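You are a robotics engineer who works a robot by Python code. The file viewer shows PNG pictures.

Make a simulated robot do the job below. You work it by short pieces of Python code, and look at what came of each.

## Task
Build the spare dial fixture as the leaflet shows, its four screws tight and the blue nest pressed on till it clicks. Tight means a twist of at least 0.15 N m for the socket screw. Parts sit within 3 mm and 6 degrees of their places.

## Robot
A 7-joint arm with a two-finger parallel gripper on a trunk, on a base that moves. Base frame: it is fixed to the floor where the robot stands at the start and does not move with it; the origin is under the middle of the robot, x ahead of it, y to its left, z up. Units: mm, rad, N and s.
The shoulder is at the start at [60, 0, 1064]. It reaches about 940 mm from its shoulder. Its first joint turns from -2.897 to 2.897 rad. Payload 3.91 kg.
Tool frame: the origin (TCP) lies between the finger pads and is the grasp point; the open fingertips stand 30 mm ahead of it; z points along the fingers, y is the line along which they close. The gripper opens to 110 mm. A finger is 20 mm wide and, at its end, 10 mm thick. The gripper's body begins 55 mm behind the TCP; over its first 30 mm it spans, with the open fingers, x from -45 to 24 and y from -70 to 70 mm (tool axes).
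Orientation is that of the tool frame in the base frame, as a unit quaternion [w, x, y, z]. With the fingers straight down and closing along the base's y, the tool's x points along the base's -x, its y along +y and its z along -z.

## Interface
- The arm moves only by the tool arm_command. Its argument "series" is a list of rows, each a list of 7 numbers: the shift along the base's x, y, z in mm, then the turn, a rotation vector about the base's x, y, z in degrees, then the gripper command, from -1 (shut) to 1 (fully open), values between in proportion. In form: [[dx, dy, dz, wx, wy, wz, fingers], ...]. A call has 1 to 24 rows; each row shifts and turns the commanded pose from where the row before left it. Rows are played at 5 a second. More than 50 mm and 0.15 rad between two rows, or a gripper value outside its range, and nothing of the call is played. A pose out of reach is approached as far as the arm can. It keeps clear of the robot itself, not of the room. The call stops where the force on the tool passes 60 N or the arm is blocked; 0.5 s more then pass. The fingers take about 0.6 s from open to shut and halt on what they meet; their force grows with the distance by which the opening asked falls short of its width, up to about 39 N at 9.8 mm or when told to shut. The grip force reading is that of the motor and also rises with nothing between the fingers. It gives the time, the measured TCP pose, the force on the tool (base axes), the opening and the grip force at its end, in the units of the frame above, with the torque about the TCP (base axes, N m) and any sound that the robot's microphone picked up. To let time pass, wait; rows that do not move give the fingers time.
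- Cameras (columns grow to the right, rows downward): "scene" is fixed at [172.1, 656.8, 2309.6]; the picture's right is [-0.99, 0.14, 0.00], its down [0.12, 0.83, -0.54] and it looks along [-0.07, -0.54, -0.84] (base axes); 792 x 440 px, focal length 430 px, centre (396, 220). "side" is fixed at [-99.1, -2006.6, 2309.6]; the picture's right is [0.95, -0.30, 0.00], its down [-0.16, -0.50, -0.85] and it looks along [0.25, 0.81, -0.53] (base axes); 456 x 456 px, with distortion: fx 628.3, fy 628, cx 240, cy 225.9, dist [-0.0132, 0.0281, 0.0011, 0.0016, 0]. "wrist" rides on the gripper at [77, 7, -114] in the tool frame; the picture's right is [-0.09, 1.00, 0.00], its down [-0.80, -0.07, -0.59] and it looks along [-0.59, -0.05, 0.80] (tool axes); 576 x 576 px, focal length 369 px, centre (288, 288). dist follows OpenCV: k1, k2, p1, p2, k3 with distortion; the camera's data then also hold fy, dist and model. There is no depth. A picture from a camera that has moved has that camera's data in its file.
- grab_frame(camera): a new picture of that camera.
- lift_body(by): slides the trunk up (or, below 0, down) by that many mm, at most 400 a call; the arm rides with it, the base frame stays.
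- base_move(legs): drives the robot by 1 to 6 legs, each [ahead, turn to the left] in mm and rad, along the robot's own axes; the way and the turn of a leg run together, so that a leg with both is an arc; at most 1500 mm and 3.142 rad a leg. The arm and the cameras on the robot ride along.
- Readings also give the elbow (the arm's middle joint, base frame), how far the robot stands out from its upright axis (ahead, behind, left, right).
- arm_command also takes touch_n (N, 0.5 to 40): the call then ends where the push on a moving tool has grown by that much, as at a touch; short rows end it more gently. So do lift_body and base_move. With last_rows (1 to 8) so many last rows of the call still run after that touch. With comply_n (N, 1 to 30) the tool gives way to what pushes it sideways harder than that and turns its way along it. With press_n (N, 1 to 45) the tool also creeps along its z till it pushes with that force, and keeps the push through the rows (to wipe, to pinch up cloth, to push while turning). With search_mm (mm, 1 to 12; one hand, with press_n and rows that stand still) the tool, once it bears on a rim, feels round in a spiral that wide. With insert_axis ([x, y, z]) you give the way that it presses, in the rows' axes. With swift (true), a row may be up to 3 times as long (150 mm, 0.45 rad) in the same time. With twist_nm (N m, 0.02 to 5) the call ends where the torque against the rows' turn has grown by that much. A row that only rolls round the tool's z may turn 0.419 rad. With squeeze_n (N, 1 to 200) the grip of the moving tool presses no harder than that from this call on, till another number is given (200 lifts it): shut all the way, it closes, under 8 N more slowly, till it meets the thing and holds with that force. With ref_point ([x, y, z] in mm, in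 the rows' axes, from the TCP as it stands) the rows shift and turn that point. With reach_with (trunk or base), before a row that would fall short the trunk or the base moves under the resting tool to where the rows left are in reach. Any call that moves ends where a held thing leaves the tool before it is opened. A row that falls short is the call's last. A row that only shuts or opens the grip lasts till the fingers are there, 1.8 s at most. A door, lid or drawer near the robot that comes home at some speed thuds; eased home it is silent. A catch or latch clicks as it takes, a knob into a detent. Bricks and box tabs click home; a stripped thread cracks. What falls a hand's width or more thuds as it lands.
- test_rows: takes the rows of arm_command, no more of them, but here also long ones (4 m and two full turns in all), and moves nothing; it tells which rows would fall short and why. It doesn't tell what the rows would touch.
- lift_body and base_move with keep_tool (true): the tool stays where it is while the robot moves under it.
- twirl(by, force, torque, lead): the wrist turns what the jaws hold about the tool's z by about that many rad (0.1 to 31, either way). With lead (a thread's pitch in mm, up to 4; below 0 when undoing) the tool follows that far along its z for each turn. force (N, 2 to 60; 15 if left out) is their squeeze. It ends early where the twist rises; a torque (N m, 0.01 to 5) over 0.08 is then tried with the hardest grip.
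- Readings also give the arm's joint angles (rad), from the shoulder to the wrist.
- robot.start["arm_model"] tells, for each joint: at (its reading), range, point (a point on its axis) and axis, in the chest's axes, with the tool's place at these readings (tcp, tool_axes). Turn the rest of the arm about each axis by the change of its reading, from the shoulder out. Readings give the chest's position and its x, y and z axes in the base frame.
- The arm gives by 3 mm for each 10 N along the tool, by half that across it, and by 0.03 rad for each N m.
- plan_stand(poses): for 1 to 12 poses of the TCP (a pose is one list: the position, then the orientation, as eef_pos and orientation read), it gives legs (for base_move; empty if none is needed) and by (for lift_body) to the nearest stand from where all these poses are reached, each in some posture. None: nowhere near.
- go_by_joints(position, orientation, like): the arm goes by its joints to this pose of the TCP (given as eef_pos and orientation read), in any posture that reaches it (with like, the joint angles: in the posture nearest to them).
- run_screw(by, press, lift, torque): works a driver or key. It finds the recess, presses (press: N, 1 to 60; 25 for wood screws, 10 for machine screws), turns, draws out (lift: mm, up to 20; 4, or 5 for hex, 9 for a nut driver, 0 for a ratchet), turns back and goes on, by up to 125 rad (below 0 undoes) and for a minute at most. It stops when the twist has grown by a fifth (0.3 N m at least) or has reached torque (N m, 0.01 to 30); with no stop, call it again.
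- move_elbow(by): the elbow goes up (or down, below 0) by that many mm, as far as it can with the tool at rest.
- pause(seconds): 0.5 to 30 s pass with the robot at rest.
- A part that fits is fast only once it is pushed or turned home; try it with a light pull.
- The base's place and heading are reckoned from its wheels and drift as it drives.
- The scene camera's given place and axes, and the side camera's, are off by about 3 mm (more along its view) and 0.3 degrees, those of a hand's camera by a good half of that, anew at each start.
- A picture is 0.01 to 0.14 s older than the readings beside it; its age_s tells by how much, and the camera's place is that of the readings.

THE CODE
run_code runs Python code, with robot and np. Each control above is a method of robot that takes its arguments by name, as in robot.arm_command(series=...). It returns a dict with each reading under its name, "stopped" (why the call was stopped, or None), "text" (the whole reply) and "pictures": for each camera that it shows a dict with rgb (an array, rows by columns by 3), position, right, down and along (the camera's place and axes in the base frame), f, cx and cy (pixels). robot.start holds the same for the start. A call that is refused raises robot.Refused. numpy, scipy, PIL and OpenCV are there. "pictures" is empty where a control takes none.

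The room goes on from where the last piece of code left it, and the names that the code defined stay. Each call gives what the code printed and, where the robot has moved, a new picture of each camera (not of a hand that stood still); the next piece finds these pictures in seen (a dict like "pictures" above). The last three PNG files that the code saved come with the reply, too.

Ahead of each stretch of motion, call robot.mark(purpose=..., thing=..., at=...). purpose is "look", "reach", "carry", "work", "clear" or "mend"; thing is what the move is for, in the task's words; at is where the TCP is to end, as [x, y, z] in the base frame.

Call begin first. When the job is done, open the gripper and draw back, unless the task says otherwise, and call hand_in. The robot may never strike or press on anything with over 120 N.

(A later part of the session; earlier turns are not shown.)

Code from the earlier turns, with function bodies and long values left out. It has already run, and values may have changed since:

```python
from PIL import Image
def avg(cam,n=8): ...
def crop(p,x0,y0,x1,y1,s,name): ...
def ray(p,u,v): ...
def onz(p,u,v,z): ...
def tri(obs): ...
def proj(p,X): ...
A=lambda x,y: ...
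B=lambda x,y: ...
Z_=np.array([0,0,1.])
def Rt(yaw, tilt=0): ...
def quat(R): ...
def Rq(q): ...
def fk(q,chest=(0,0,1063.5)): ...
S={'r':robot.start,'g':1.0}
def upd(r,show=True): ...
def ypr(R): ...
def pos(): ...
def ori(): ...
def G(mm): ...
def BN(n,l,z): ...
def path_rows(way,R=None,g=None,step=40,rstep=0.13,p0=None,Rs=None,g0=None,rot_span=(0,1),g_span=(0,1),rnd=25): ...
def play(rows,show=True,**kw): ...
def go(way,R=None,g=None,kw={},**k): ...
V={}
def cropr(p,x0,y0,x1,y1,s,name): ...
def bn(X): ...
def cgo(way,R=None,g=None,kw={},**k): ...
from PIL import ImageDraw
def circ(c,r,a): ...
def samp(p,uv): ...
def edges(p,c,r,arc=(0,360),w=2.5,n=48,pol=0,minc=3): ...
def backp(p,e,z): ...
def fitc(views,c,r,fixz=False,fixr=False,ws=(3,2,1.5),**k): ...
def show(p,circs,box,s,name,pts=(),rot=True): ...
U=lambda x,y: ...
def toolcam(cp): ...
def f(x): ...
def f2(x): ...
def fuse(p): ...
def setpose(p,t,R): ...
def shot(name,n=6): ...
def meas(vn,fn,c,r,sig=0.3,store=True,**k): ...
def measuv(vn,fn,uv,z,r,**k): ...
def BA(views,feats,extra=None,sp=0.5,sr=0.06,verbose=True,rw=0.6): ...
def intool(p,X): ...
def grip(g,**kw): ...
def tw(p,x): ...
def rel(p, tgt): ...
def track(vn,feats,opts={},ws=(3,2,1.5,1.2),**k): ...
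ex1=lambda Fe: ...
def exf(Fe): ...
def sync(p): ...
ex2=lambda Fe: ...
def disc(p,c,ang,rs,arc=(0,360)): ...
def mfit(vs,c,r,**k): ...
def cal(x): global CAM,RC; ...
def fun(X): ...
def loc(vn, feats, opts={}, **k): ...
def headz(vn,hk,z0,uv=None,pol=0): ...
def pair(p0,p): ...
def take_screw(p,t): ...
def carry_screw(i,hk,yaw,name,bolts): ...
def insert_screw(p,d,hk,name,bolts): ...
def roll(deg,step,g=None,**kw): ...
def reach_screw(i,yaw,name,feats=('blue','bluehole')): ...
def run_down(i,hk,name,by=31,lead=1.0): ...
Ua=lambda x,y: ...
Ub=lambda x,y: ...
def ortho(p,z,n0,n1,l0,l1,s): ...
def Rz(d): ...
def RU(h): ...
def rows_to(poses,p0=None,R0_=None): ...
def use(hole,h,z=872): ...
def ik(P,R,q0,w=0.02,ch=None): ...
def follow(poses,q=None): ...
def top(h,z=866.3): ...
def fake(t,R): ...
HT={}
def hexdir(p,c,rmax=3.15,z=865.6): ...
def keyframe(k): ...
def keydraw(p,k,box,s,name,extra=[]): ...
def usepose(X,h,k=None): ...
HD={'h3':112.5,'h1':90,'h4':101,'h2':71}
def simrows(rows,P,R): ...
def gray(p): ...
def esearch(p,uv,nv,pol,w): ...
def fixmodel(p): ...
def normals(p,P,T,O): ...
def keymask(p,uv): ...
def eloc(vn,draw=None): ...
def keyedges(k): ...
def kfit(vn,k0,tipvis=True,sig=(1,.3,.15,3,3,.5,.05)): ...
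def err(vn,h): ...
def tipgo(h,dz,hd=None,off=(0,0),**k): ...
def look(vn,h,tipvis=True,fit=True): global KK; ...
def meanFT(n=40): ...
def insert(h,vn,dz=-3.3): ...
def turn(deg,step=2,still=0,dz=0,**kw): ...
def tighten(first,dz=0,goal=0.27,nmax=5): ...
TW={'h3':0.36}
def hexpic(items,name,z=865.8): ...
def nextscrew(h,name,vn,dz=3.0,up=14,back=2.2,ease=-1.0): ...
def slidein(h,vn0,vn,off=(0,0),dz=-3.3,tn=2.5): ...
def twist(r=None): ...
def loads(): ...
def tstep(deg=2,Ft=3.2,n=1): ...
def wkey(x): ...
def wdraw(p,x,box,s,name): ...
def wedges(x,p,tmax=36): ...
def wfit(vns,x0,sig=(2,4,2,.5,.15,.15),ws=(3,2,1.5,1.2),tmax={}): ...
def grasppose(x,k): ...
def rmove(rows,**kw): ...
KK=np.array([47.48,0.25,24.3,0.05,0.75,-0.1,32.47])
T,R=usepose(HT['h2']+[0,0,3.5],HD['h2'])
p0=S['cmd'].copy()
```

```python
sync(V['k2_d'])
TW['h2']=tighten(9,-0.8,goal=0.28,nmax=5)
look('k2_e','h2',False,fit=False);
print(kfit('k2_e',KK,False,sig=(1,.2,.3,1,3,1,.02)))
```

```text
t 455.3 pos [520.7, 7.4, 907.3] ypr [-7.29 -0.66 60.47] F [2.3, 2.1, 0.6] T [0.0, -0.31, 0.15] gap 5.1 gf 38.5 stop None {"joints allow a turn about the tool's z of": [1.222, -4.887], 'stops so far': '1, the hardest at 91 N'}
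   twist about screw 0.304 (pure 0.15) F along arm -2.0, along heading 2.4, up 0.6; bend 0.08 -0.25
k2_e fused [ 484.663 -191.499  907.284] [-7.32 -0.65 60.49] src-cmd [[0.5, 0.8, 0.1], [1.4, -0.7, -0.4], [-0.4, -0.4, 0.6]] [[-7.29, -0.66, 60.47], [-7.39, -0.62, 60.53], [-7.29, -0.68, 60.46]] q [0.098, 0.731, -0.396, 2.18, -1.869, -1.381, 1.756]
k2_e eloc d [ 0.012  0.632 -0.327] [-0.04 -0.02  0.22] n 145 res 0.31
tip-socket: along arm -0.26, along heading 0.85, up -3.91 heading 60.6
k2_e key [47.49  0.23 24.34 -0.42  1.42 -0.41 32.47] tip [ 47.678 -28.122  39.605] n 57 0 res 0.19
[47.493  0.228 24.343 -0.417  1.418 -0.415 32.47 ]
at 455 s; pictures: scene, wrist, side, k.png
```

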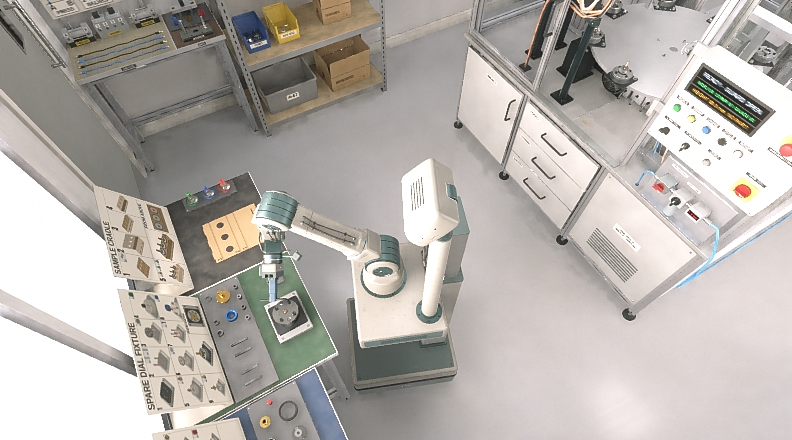

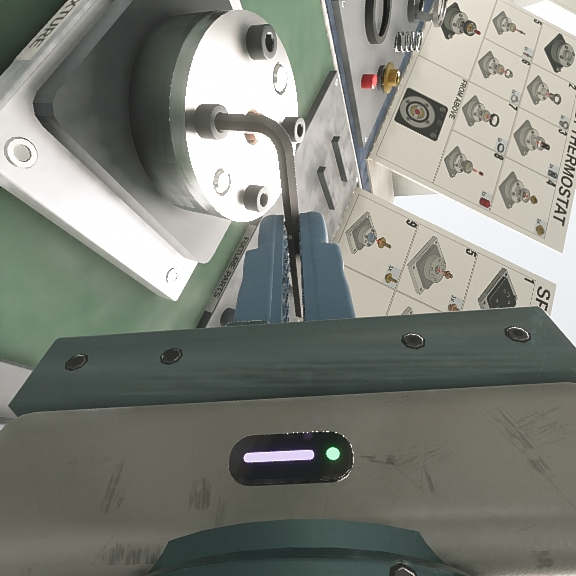

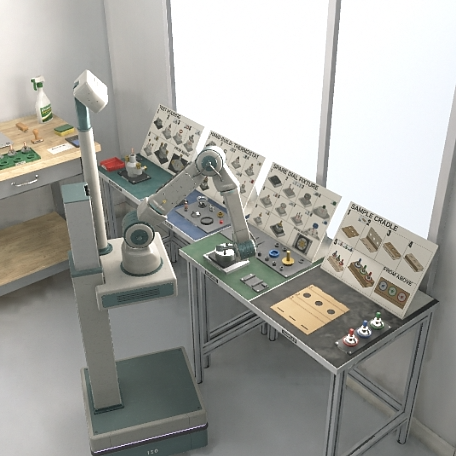

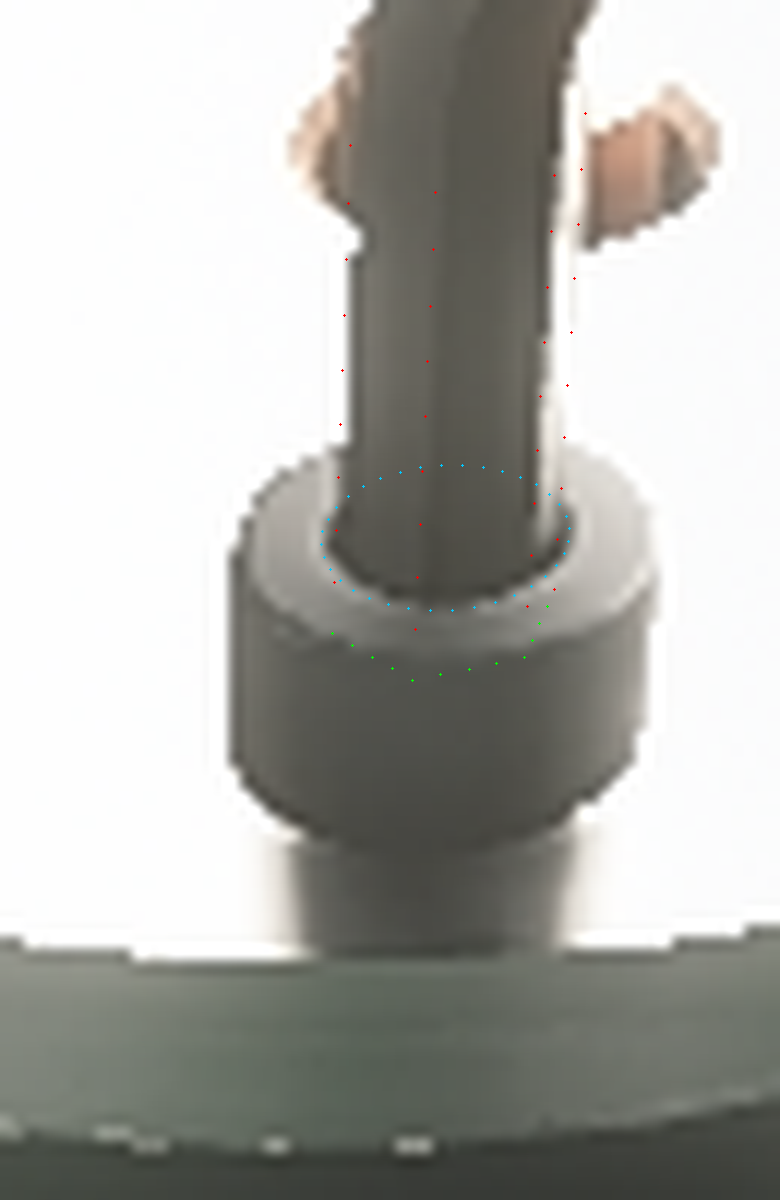

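```python
M=tstep(3.0,Ft=2.4,n=2)
look('k2_f','h2',False,fit=False);
print(kfit('k2_f',KK,False,sig=(1,.2,.3,1,3,1,.02)))
```

```text
t 456.0 pos [519.9, 6.6, 907.0] ypr [-10.38  -1.69  60.03] F [4.3, 1.6, -1.5] T [-0.01, -0.14, 0.16] gap 5.1 gf 39.1 stop None {"joints allow a turn about the tool's z of": [1.222, -4.887], 'stops so far': '1, the hardest at 91 N'}
   twist about screw 0.350 (pure 0.16) F along arm -3.9, along heading 2.3, up -1.5; bend 0.05 0.11
k2_f fused [ 483.54  -192.025  907.087] [-10.4  -1.8  60.1] src-cmd [[2.0, 1.4, -1.2], [2.4, -0.2, -1.0], [1.5, 0.0, -1.1]] [[-10.38, -1.69, 60.03], [-10.42, -1.81, 60.15], [-10.39, -1.9, 60.11]] q [0.103, 0.714, -0.398, 2.22, -1.82, -1.356, 1.728]
k2_f eloc d [-1.188  0.287  0.317] [ 0.    0.04 -0.01] n 155 res 0.3
tip-socket: along arm -0.62, along heading 1.35, up -4.47 heading 57.3
k2_f key [47.52  0.17 24.35 -0.43  1.84 -0.36 32.47] tip [ 47.846 -28.124  39.27 ] n 53 0 res 0.19
[47.521  0.174 24.353 -0.432  1.839 -0.355 32.47 ]
at 456 s; pictures: scene, wrist, side, k.png
```

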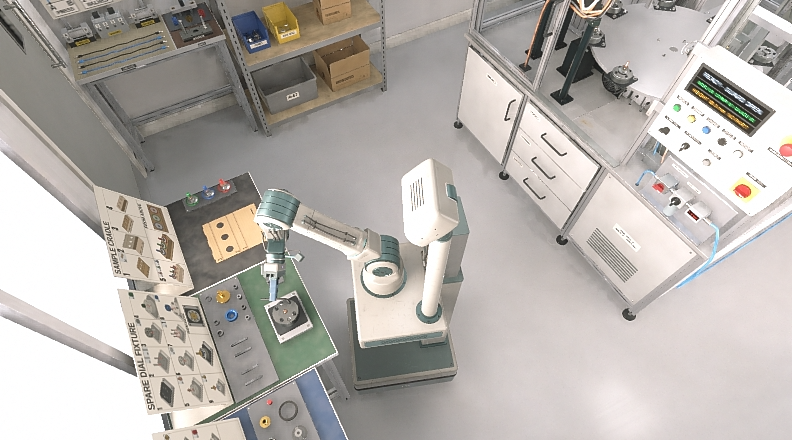

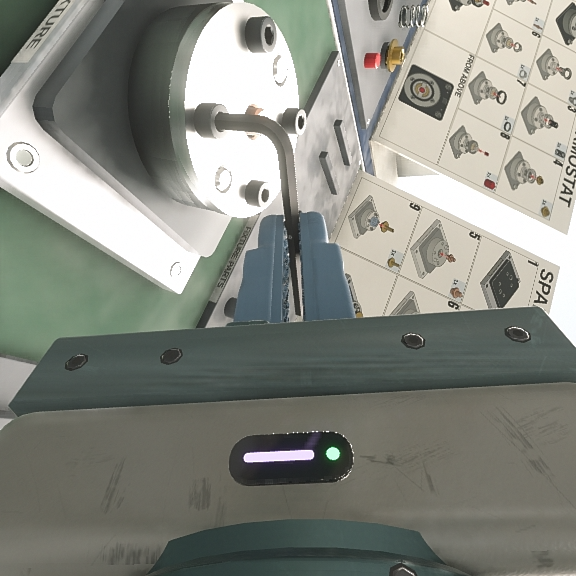

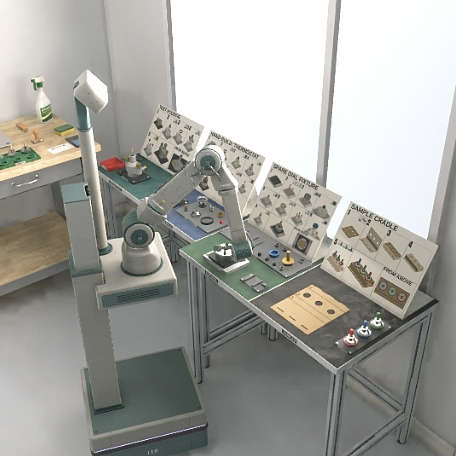

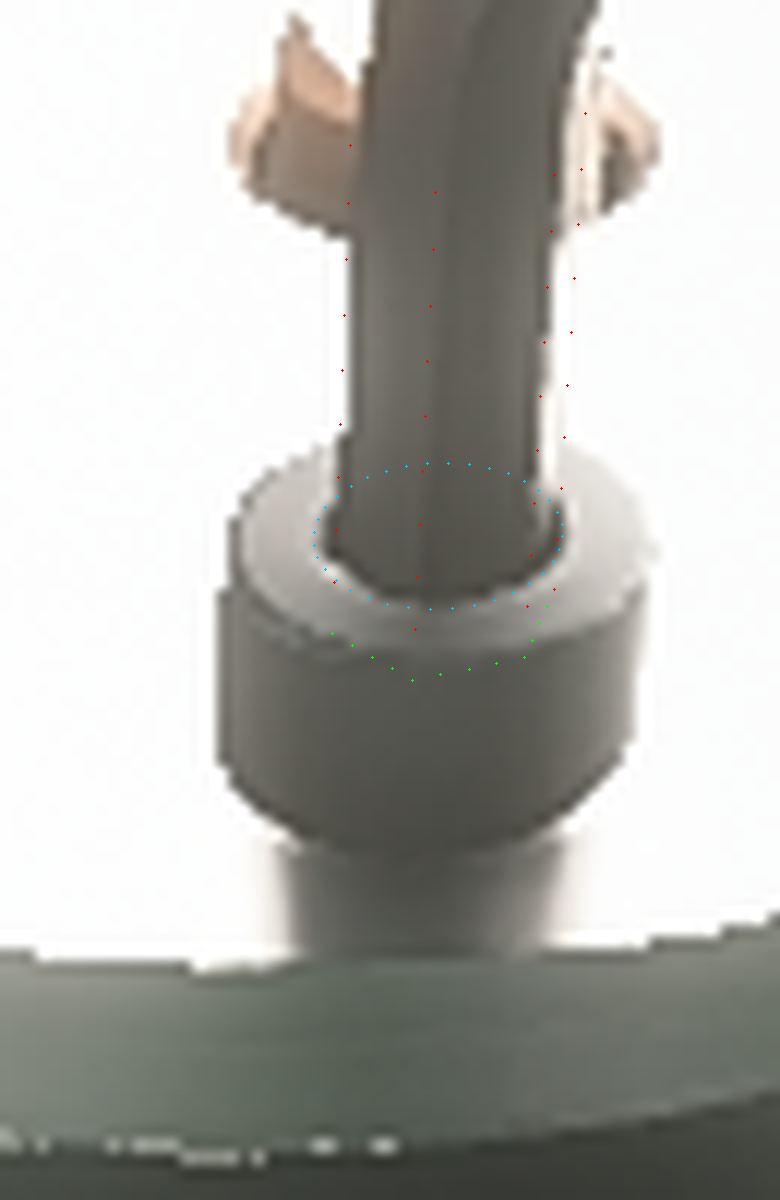

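```python
TW['h2']=0.35
KK=np.array([47.5,0.22,24.3,0.0,1.7,-0.1,32.47]); sync(V['k2_f'])
F,M,ex,hv=loads()
rmove([np.r_[-0.7*ex+0.2*hv, 0.7*hv+1.7*Z_],np.r_[-0.7*ex+0.2*hv, 0.7*hv+1.7*Z_]])
look('k2_g','h2',False,fit=False)
def hexpic2(items,name,z=866.1,s=40):
    ims=[]
    for vn,h,a in items:
        p=V[vn]; n,l,_=bn(HT[h]); im=np.array(ortho(p,z,n-5,n+5,l-5,l+5,s)).astype(float)
        g=im.mean(2); lo_,b=np.percentile(g[60:340,60:340],[1,97]); im=Image.fromarray((np.clip((im-lo_)/(b-lo_),0,1)**.6*250).astype(np.uint8)); d=ImageDraw.Draw(im); d.text((5,5),vn+' '+h+' '+str(a),fill=(255,0,0))
        for k in range(6):
            t=np.radians(a+60*k); q=np.array([5*s-3.6*s*np.sin(t),5*s-3.6*s*np.cos(t)]); d.ellipse([q[0]-2,q[1]-2,q[0]+2,q[1]+2],fill=(255,0,0))
        ims.append(im)
    W=ims[0].size[0]; im=Image.new('RGB',(3*W,W*((len(ims)+2)//3)))
    for i,x in enumerate(ims): im.paste(x,((i%3)*W,(i//3)*W))
    im.save(name)
hexpic2([('k_a','h3',25),('k3_a','h3',25),('k4_b','h3',20),('kr_b','h3',20),('kr_e','h3',20),('k2_a','h1',50),('k3_a','h1',1),('k2_e','h1',50),('k2_g','h4',56)],'o1.png')
```

```text
t 456.7 pos [521.8, 8.3, 905.6] ypr [-7.24  0.08 60.11] F [-2.5, 0.2, -1.6] T [-0.02, 0.05, 0.02] gap 5.1 gf 38.7 stop None {"joints allow a turn about the tool's z of": [1.222, -4.887], 'stops so far': '1, the hardest at 91 N'}
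   twist about screw -0.036 (pure 0.02) F along arm 2.5, along heading -0.1, up -1.6; bend -0.01 0.01
k2_g fused [ 485.833 -191.155  905.316] [-7.21  0.14 60.09] src-cmd [[-1.1, 0.8, -0.6], [0.3, -1.3, -1.0], [-2.9, -0.1, -1.1]] [[-7.24, 0.08, 60.11], [-7.18, 0.17, 60.13], [-7.21, 0.15, 60.02]] q [0.094, 0.735, -0.394, 2.169, -1.876, -1.377, 1.777]
k2_g eloc d [-0.063 -0.193  0.335] [ 0.    0.04 -0.05] n 148 res 0.21
tip-socket: along arm -0.64, along heading 0.15, up -4.27 heading 60.5
at 457 s; pictures: scene, wrist, side, k.png, o1.png
```

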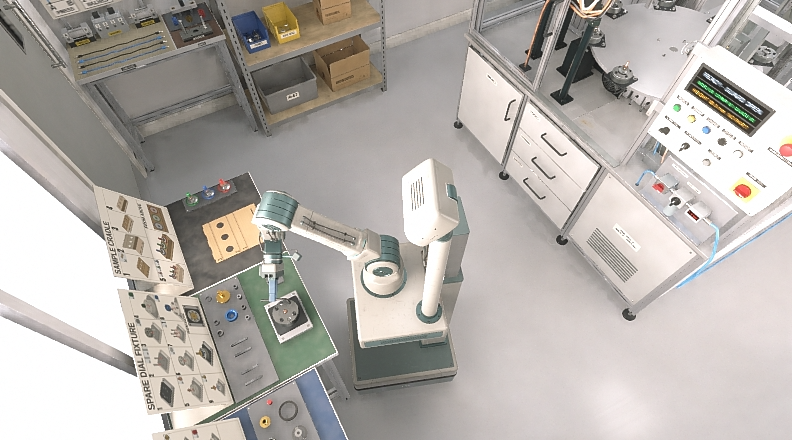

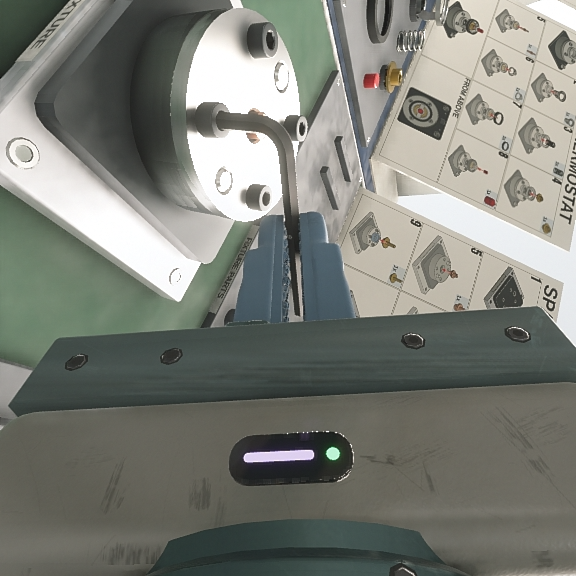

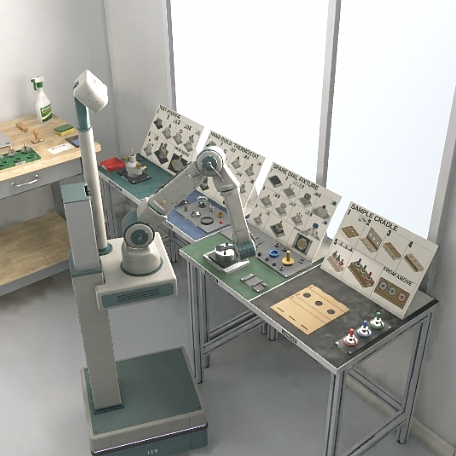

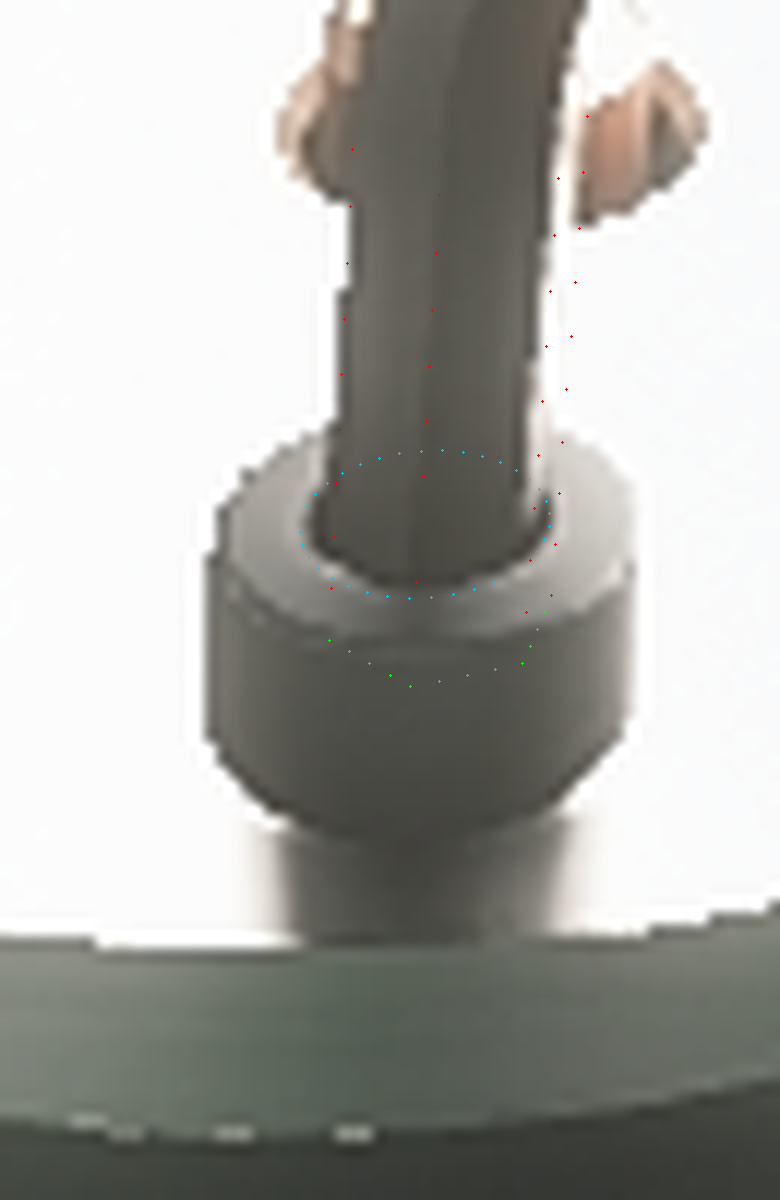

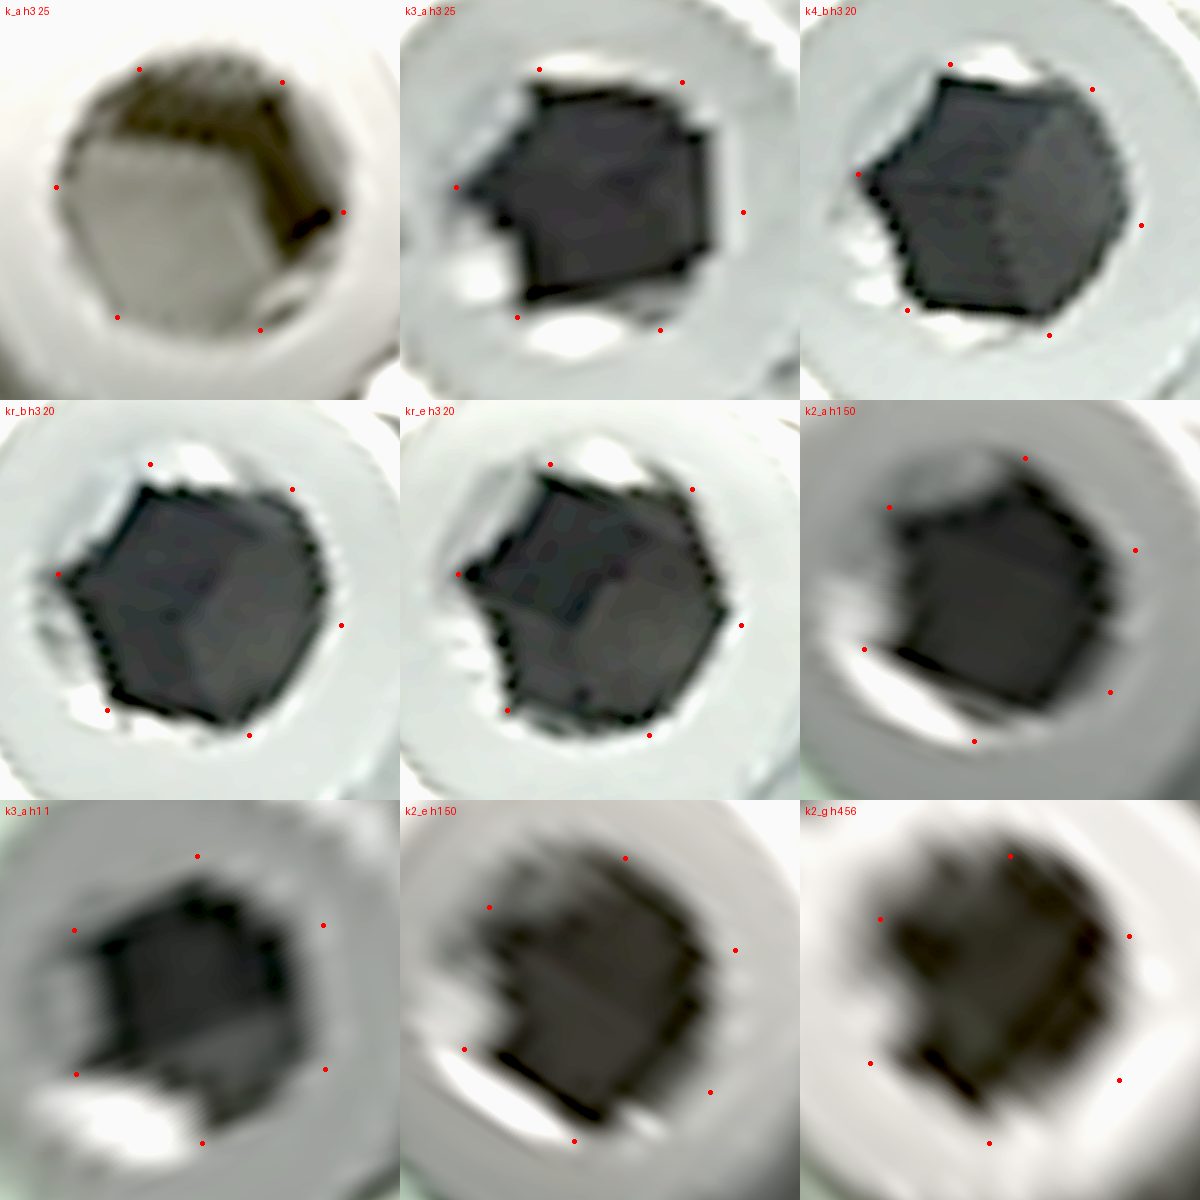

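```python
F,M,ex,hv=loads(); sync(V['k2_g'])
HD['h3']=50
T,R=usepose(HT['h3']+[0,0,3.5],HD['h3'])
robot.mark(purpose='carry',thing='hex key to the far right socket screw',at=T.tolist())
rmove([np.r_[0.8*ex+[0,0,0.5],0,0,0],np.r_[0,0,2,0,0,0],np.r_[0,0,3,0,0,0]])
d=look('k2_h','h2',False,fit=False)
print(kfit('k2_h',KK,True,sig=(.5,.2,.1,1,.5,.3,.02)))
print(robot.test_rows(series=rows_to([(T,R),usepose(HT['h3']-[0,0,4],50),usepose(HT['h3']-[0,0,4],35)]))['text'])
```

```text
t 457.6 pos [523.3, 7.6, 913.1] ypr [-7.24  0.07 59.86] F [0.3, -0.1, 0.2] T [0.0, -0.02, 0.01] gap 5.1 gf 38.6 stop None {"joints allow a turn about the tool's z of": [1.222, -5.585], 'stops so far': '1, the hardest at 91 N'}
   twist about screw 0.013 (pure 0.01) F along arm -0.3, along heading -0.1, up 0.2; bend -0.00 -0.02
k2_h fused [ 487.198 -191.998  912.315] [-7.17  0.03 59.95] src-cmd [[2.0, -0.4, 1.9], [3.4, -2.4, 1.4], [0.9, -0.4, 0.2]] [[-7.24, 0.07, 59.86], [-7.18, -0.04, 59.97], [-7.09, 0.07, 60.01]] q [0.089, 0.716, -0.4, 2.169, -1.883, -1.379, 1.792]
k2_h eloc d [-0.316  0.014  0.152] [ 0.    0.03 -0.02] n 143 res 0.3
tip-socket: along arm -1.97, along heading -0.03, up 2.40 heading 60.5
k2_h key [47.6   0.18 24.31 -1.25  1.85 -0.01 32.47] tip [ 48.105 -27.6    39.605] n 50 0 res 0.19
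[47.6    0.185 24.307 -1.251  1.853 -0.011 32.47 ]
every row is in reach
at 458 s; pictures: scene, wrist, side, k.png
```

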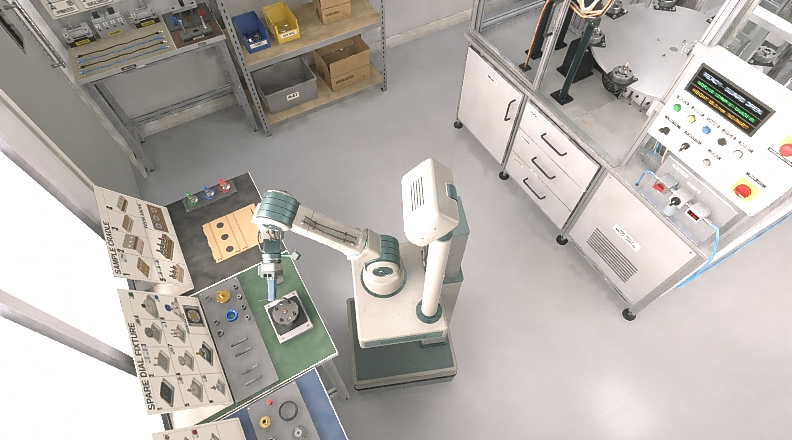

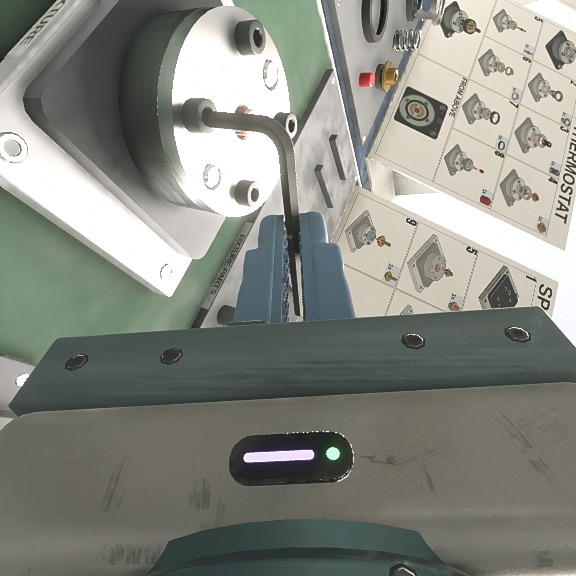

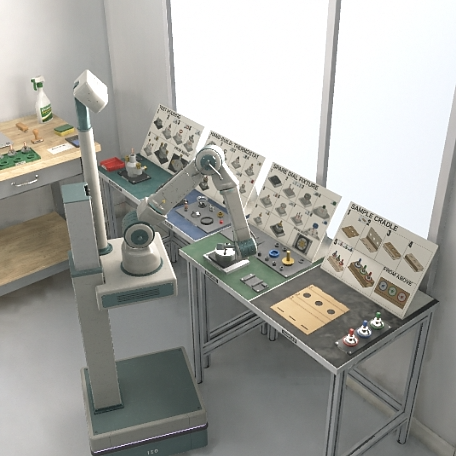

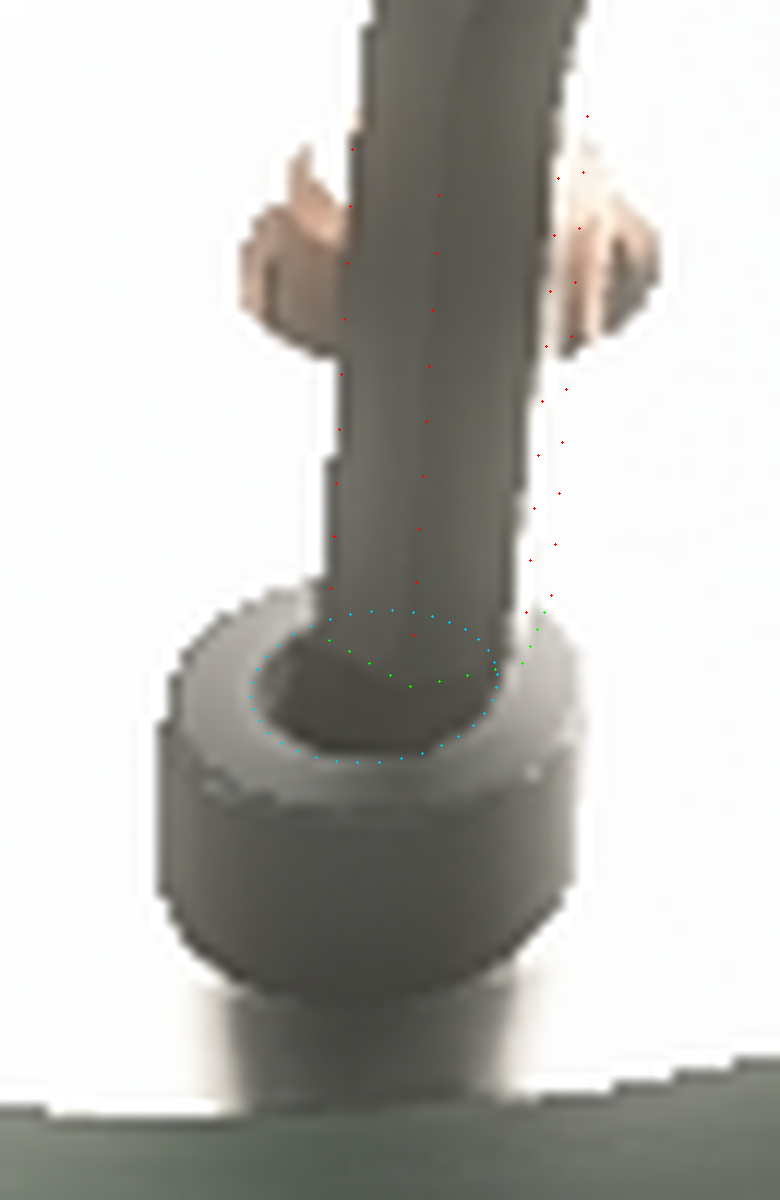

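```python
KK=np.array([47.7,0.2,24.3,-0.2,1.9,-0.05,32.47]); sync(V['k2_h']); HD['h3']=50.5
T,R=usepose(HT['h3']+[0,0,3.5],HD['h3']); p0=S['cmd'].copy()
cgo([p0+[0,0,6],T+[0,0,5],T],R,-1,step=14,rnd=6,rstep=0.09,rot_span=(.1,.9))
look('k3_f','h3',fit=False)
print(kfit('k3_f',KK,True,sig=(.5,.2,.1,.5,.5,.3,.02)))
```

```text
t 458.9 pos [557.3, 15.7, 913.7] ypr [-18.8   -1.21  60.29] F [-1.1, 0.6, -0.3] T [0.01, 0.01, 0.01] gap 5.1 gf 38.8 stop None {"joints allow a turn about the tool's z of": [1.047, -4.887], 'stops so far': '1, the hardest at 91 N'}
   read-cmd [-1.605 -0.369 -0.614] bn [ 521.644 -196.766  913.7  ]
k3_f fused [ 522.633 -197.442  913.65 ] [-18.87  -1.09  60.18] src-cmd [[-1.6, 0.3, -0.6], [0.3, -1.0, -0.3], [-0.6, -0.5, -1.1]] [[-18.8, -1.21, 60.29], [-18.9, -1.03, 60.12], [-18.9, -1.04, 60.13]] q [0.073, 0.696, -0.372, 2.201, -1.672, -1.302, 1.834]
k3_f eloc d [-0.839  0.201  0.86 ] [ 0.2  -0.    0.03] n 99 res 0.23
tip-socket: along arm 0.83, along heading -0.74, up 3.79 heading 48.9
k3_f key [47.76  0.17 24.3  -0.11  2.6  -0.07 32.47] tip [ 48.412 -27.978  38.407] n 58 1 res 0.21
[47.758  0.169 24.297 -0.108  2.595 -0.066 32.471]
at 459 s; pictures: scene, wrist, side, k.png
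```

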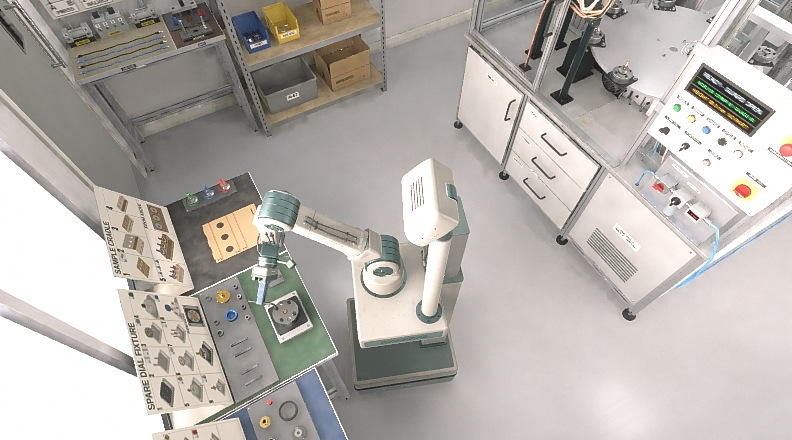

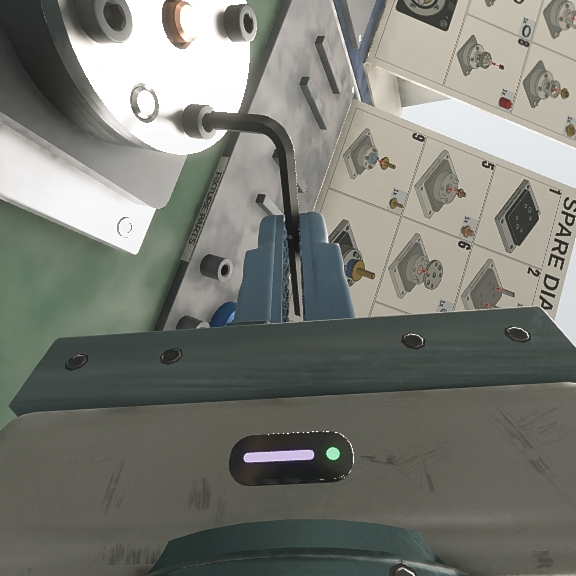

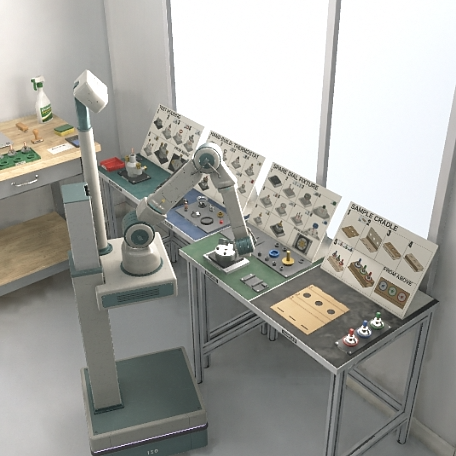

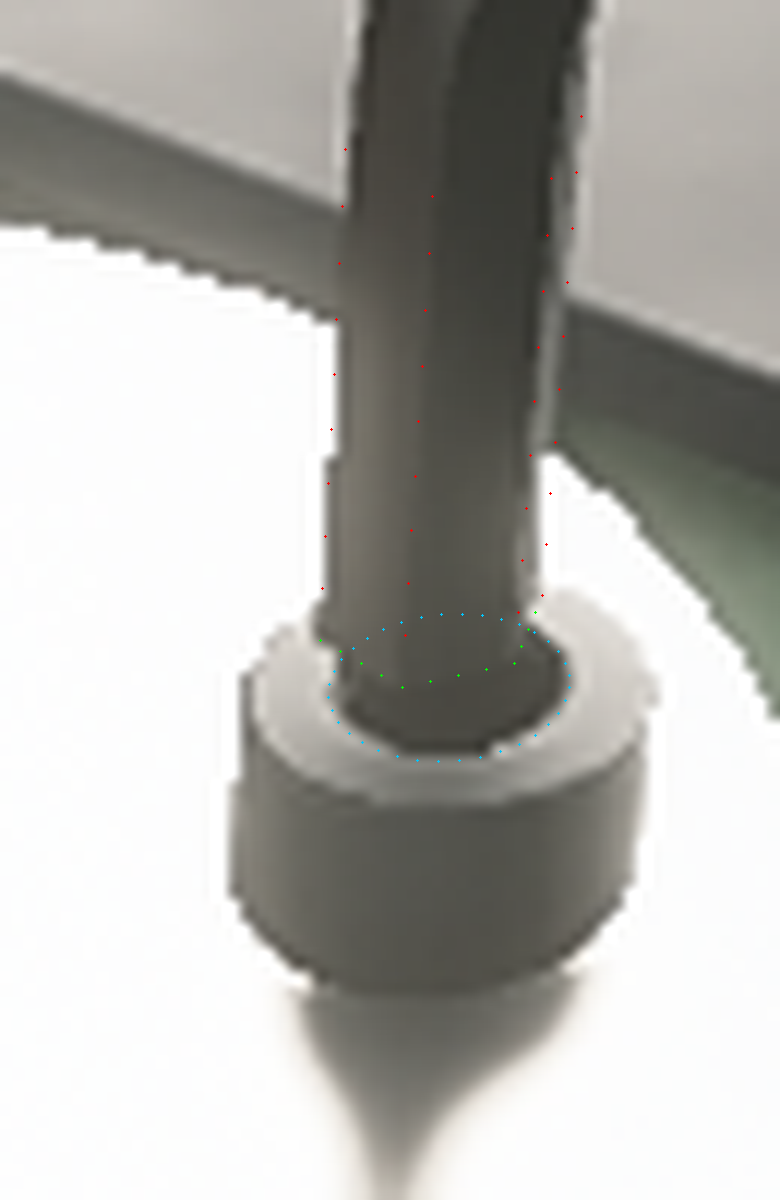

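```python
KK=np.array([47.68,0.2,24.3,-0.15,2.05,-0.05,32.47])
robot.mark(purpose='work',thing='tighten the far right socket screw with the hex key',at=usepose(HT['h3']-[0,0,3.5],HD['h3']-11)[0].tolist())
slidein('h3','k3_f','k3_g',(0.1,-0.15),-3.5,tn=3.0);
```

```text
t 460.4 pos [558.8, 17.9, 912.2] ypr [-18.72  -0.88  60.08] F [0.7, -0.9, 0.2] T [0.02, 0.04, 0.05] gap 5.1 gf 38.6 stop stopped in row 5: the force on the tool changed by as much as was asked; the commanded pose now lies on the row's line, as far along as the tool got {"joints allow a turn about the tool's z of": [1.047, -4.887], 'stops so far': '1, the hardest at 91 N', 'stopped in row 5': "the force on the tool changed by as much as was asked; the commanded pose now lies on the row's line, as far along as the tool got"}
k3_g fused [ 524.176 -196.429  910.463] [-18.8   -0.97  60.12] src-cmd [[0.0, 0.0, 0.0], [1.1, -1.9, -2.2], [-0.2, -1.5, -3.0]] [[-18.72, -0.88, 60.08], [-18.83, -1.05, 60.13], [-18.84, -0.99, 60.14]] q [0.073, 0.707, -0.367, 2.197, -1.665, -1.3, 1.827]
k3_g eloc d [-1.124  0.14   0.285] [ 0.06 -0.01  0.02] n 97 res 0.3
tip-socket: along arm 0.67, along heading 0.46, up 0.08 heading 48.9
at 460 s; pictures: scene, wrist, side, k.png
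```

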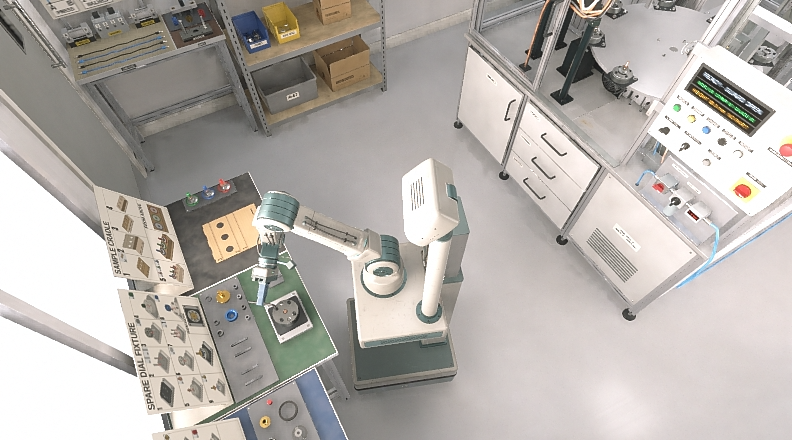

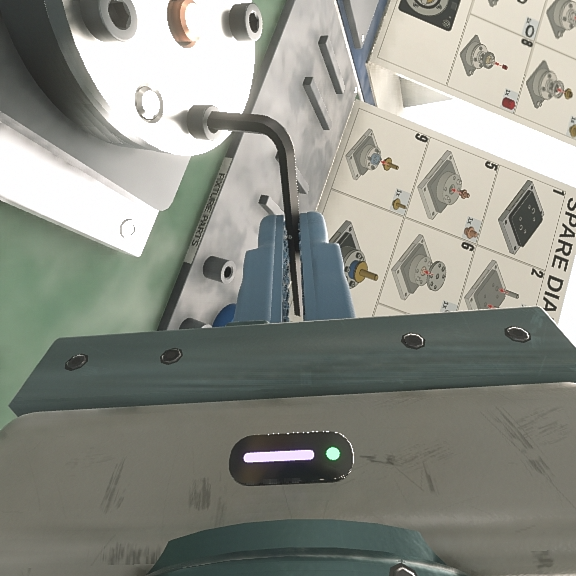

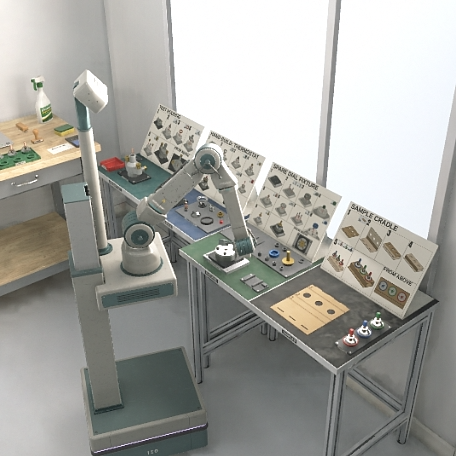

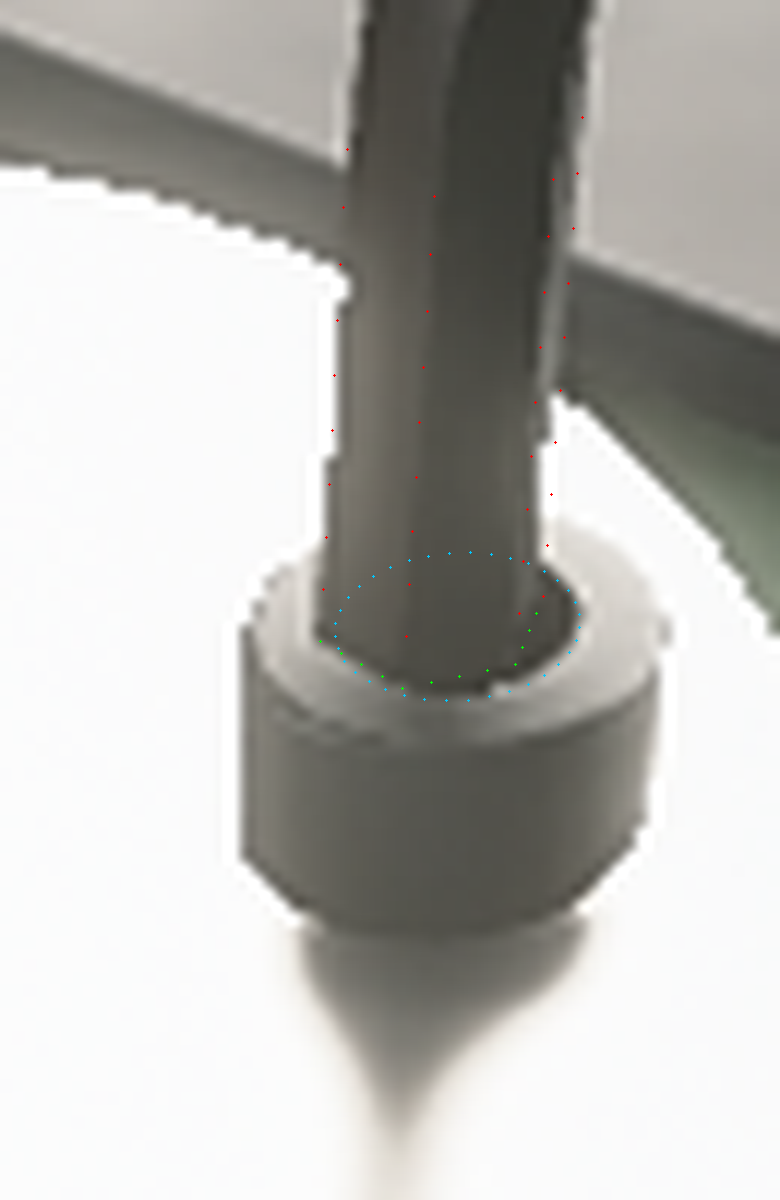

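```python
slidein('h3','k3_g','k3_h',(-0.25,0.0),-3.5,tn=3.0);
```

```text
t 461.7 pos [560.6, 17.2, 906.0] ypr [-18.77  -1.06  59.59] F [-0.1, 0.8, -0.1] T [0.0, 0.05, 0.03] gap 5.1 gf 39.0 stop None {"joints allow a turn about the tool's z of": [1.047, -4.887], 'stops so far': '1, the hardest at 91 N'}
k3_h fused [ 525.008 -197.404  906.238] [-18.82  -1.08  59.68] src-cmd [[0.0, 0.0, 0.0], [-0.0, -1.9, 0.3], [-0.8, -0.4, 0.4]] [[-18.77, -1.06, 59.59], [-18.96, -1.07, 59.68], [-18.73, -1.12, 59.78]] q [0.073, 0.714, -0.367, 2.194, -1.662, -1.293, 1.824]
k3_h eloc d [-1.477  0.284  0.672] [ 0.26 -0.01 -0.03] n 92 res 0.21
tip-socket: along arm -0.23, along heading 0.03, up -3.88 heading 48.9
at 462 s; pictures: scene, wrist, side, k.png
```

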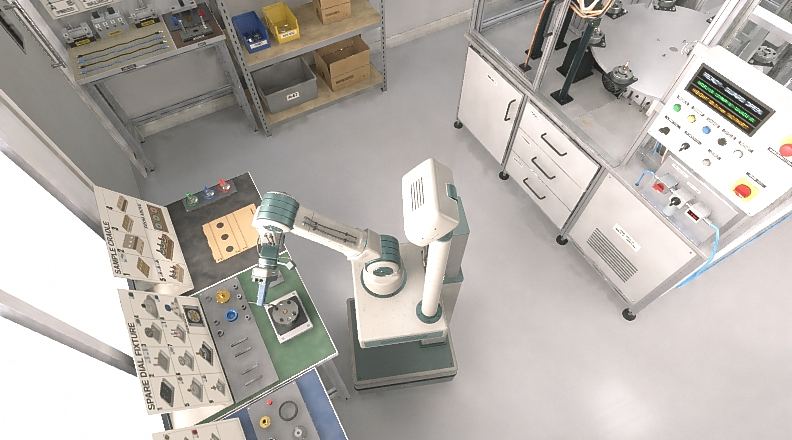

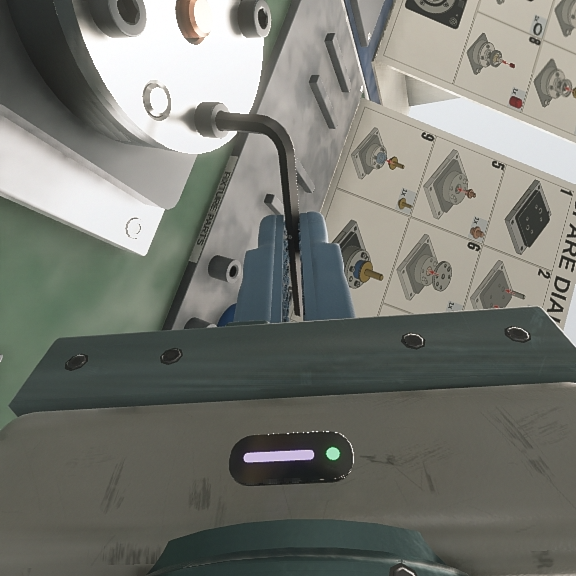

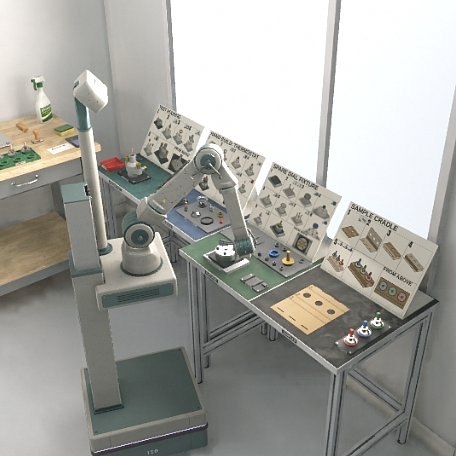

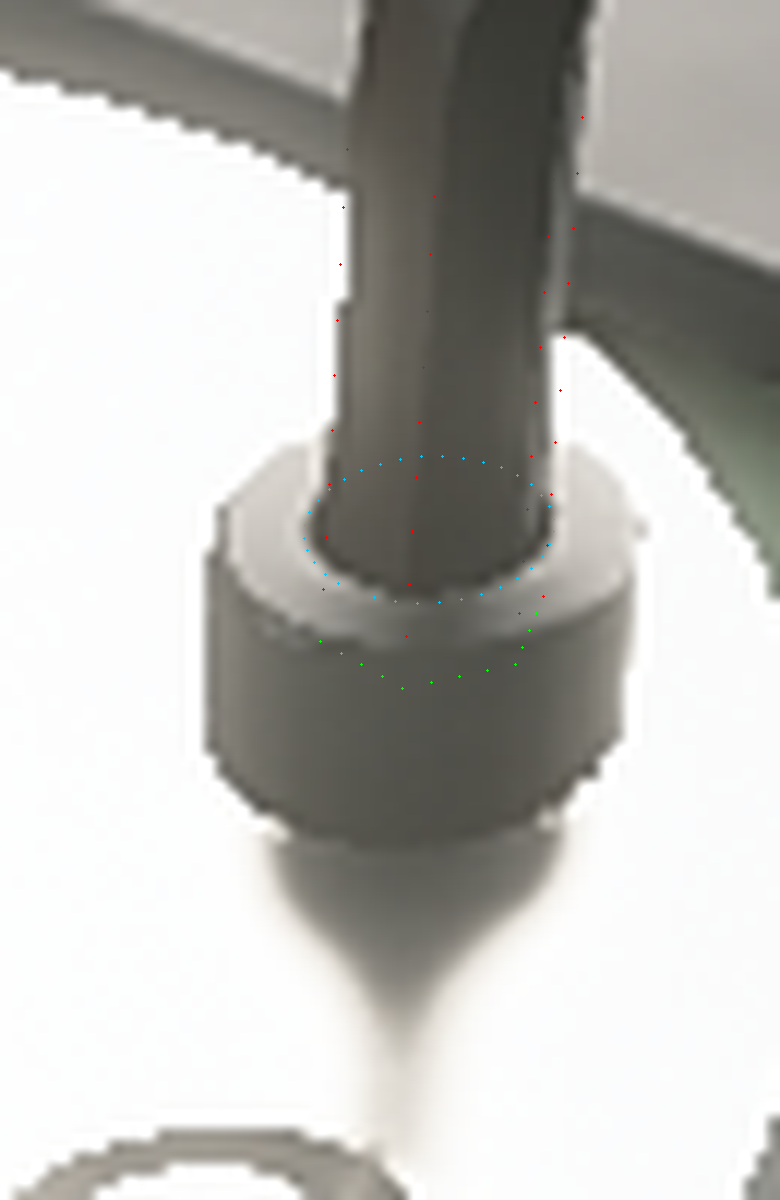

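```python
sync(V['k3_h'])
M=turn(-9,2,twist_nm=0.28)
if M<0.42 and not S['r']['stopped']: M=tstep(3.0,Ft=2.8,n=2)
look('k3_i','h3',False,fit=False);
print(kfit('k3_i',KK,False,sig=(1,.2,.3,1,3,1,.02)))
```

```text
t 462.9 pos [554.9, 12.4, 906.5] ypr [-27.28  -1.23  60.02] F [0.0, 2.9, 1.7] T [0.05, -0.15, 0.15] gap 5.1 gf 39.3 stop None {"joints allow a turn about the tool's z of": [1.222, -4.712], 'stops so far': '1, the hardest at 91 N'}
   twist about screw 0.246 (pure 0.15) F along arm 1.3, along heading 2.6, up 1.7; bend 0.03 -0.25
t 463.6 pos [551.8, 10.2, 907.2] ypr [-30.59  -2.53  59.83] F [3.7, 3.0, 1.0] T [0.07, -0.12, 0.13] gap 5.1 gf 39.0 stop None {"joints allow a turn about the tool's z of": [1.222, -4.712], 'stops so far': '1, the hardest at 91 N'}
   twist about screw 0.369 (pure 0.13) F along arm -1.7, along heading 4.5, up 1.0; bend 0.09 -0.04
k3_i fused [ 514.512 -199.913  907.265] [-30.62  -2.53  59.87] src-cmd [[1.8, 0.0, -0.7], [2.8, -1.1, -0.2], [1.0, 0.7, -0.9]] [[-30.59, -2.53, 59.83], [-30.73, -2.51, 59.91], [-30.54, -2.56, 59.88]] q [0.086, 0.668, -0.361, 2.334, -1.457, -1.239, 1.742]
k3_i eloc d [-0.451  0.574  0.389] [0.04 0.   0.  ] n 97 res 0.29
tip-socket: along arm -0.35, along heading 1.26, up -4.38 heading 37.1
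k3_i key [47.76  0.22 24.31 -0.42  5.18 -0.17 32.47] tip [ 48.954 -27.941  36.369] n 53 0 res 0.21
[47.756  0.217 24.306 -0.42   5.185 -0.168 32.47 ]
at 464 s; pictures: scene, wrist, side, k.png
```

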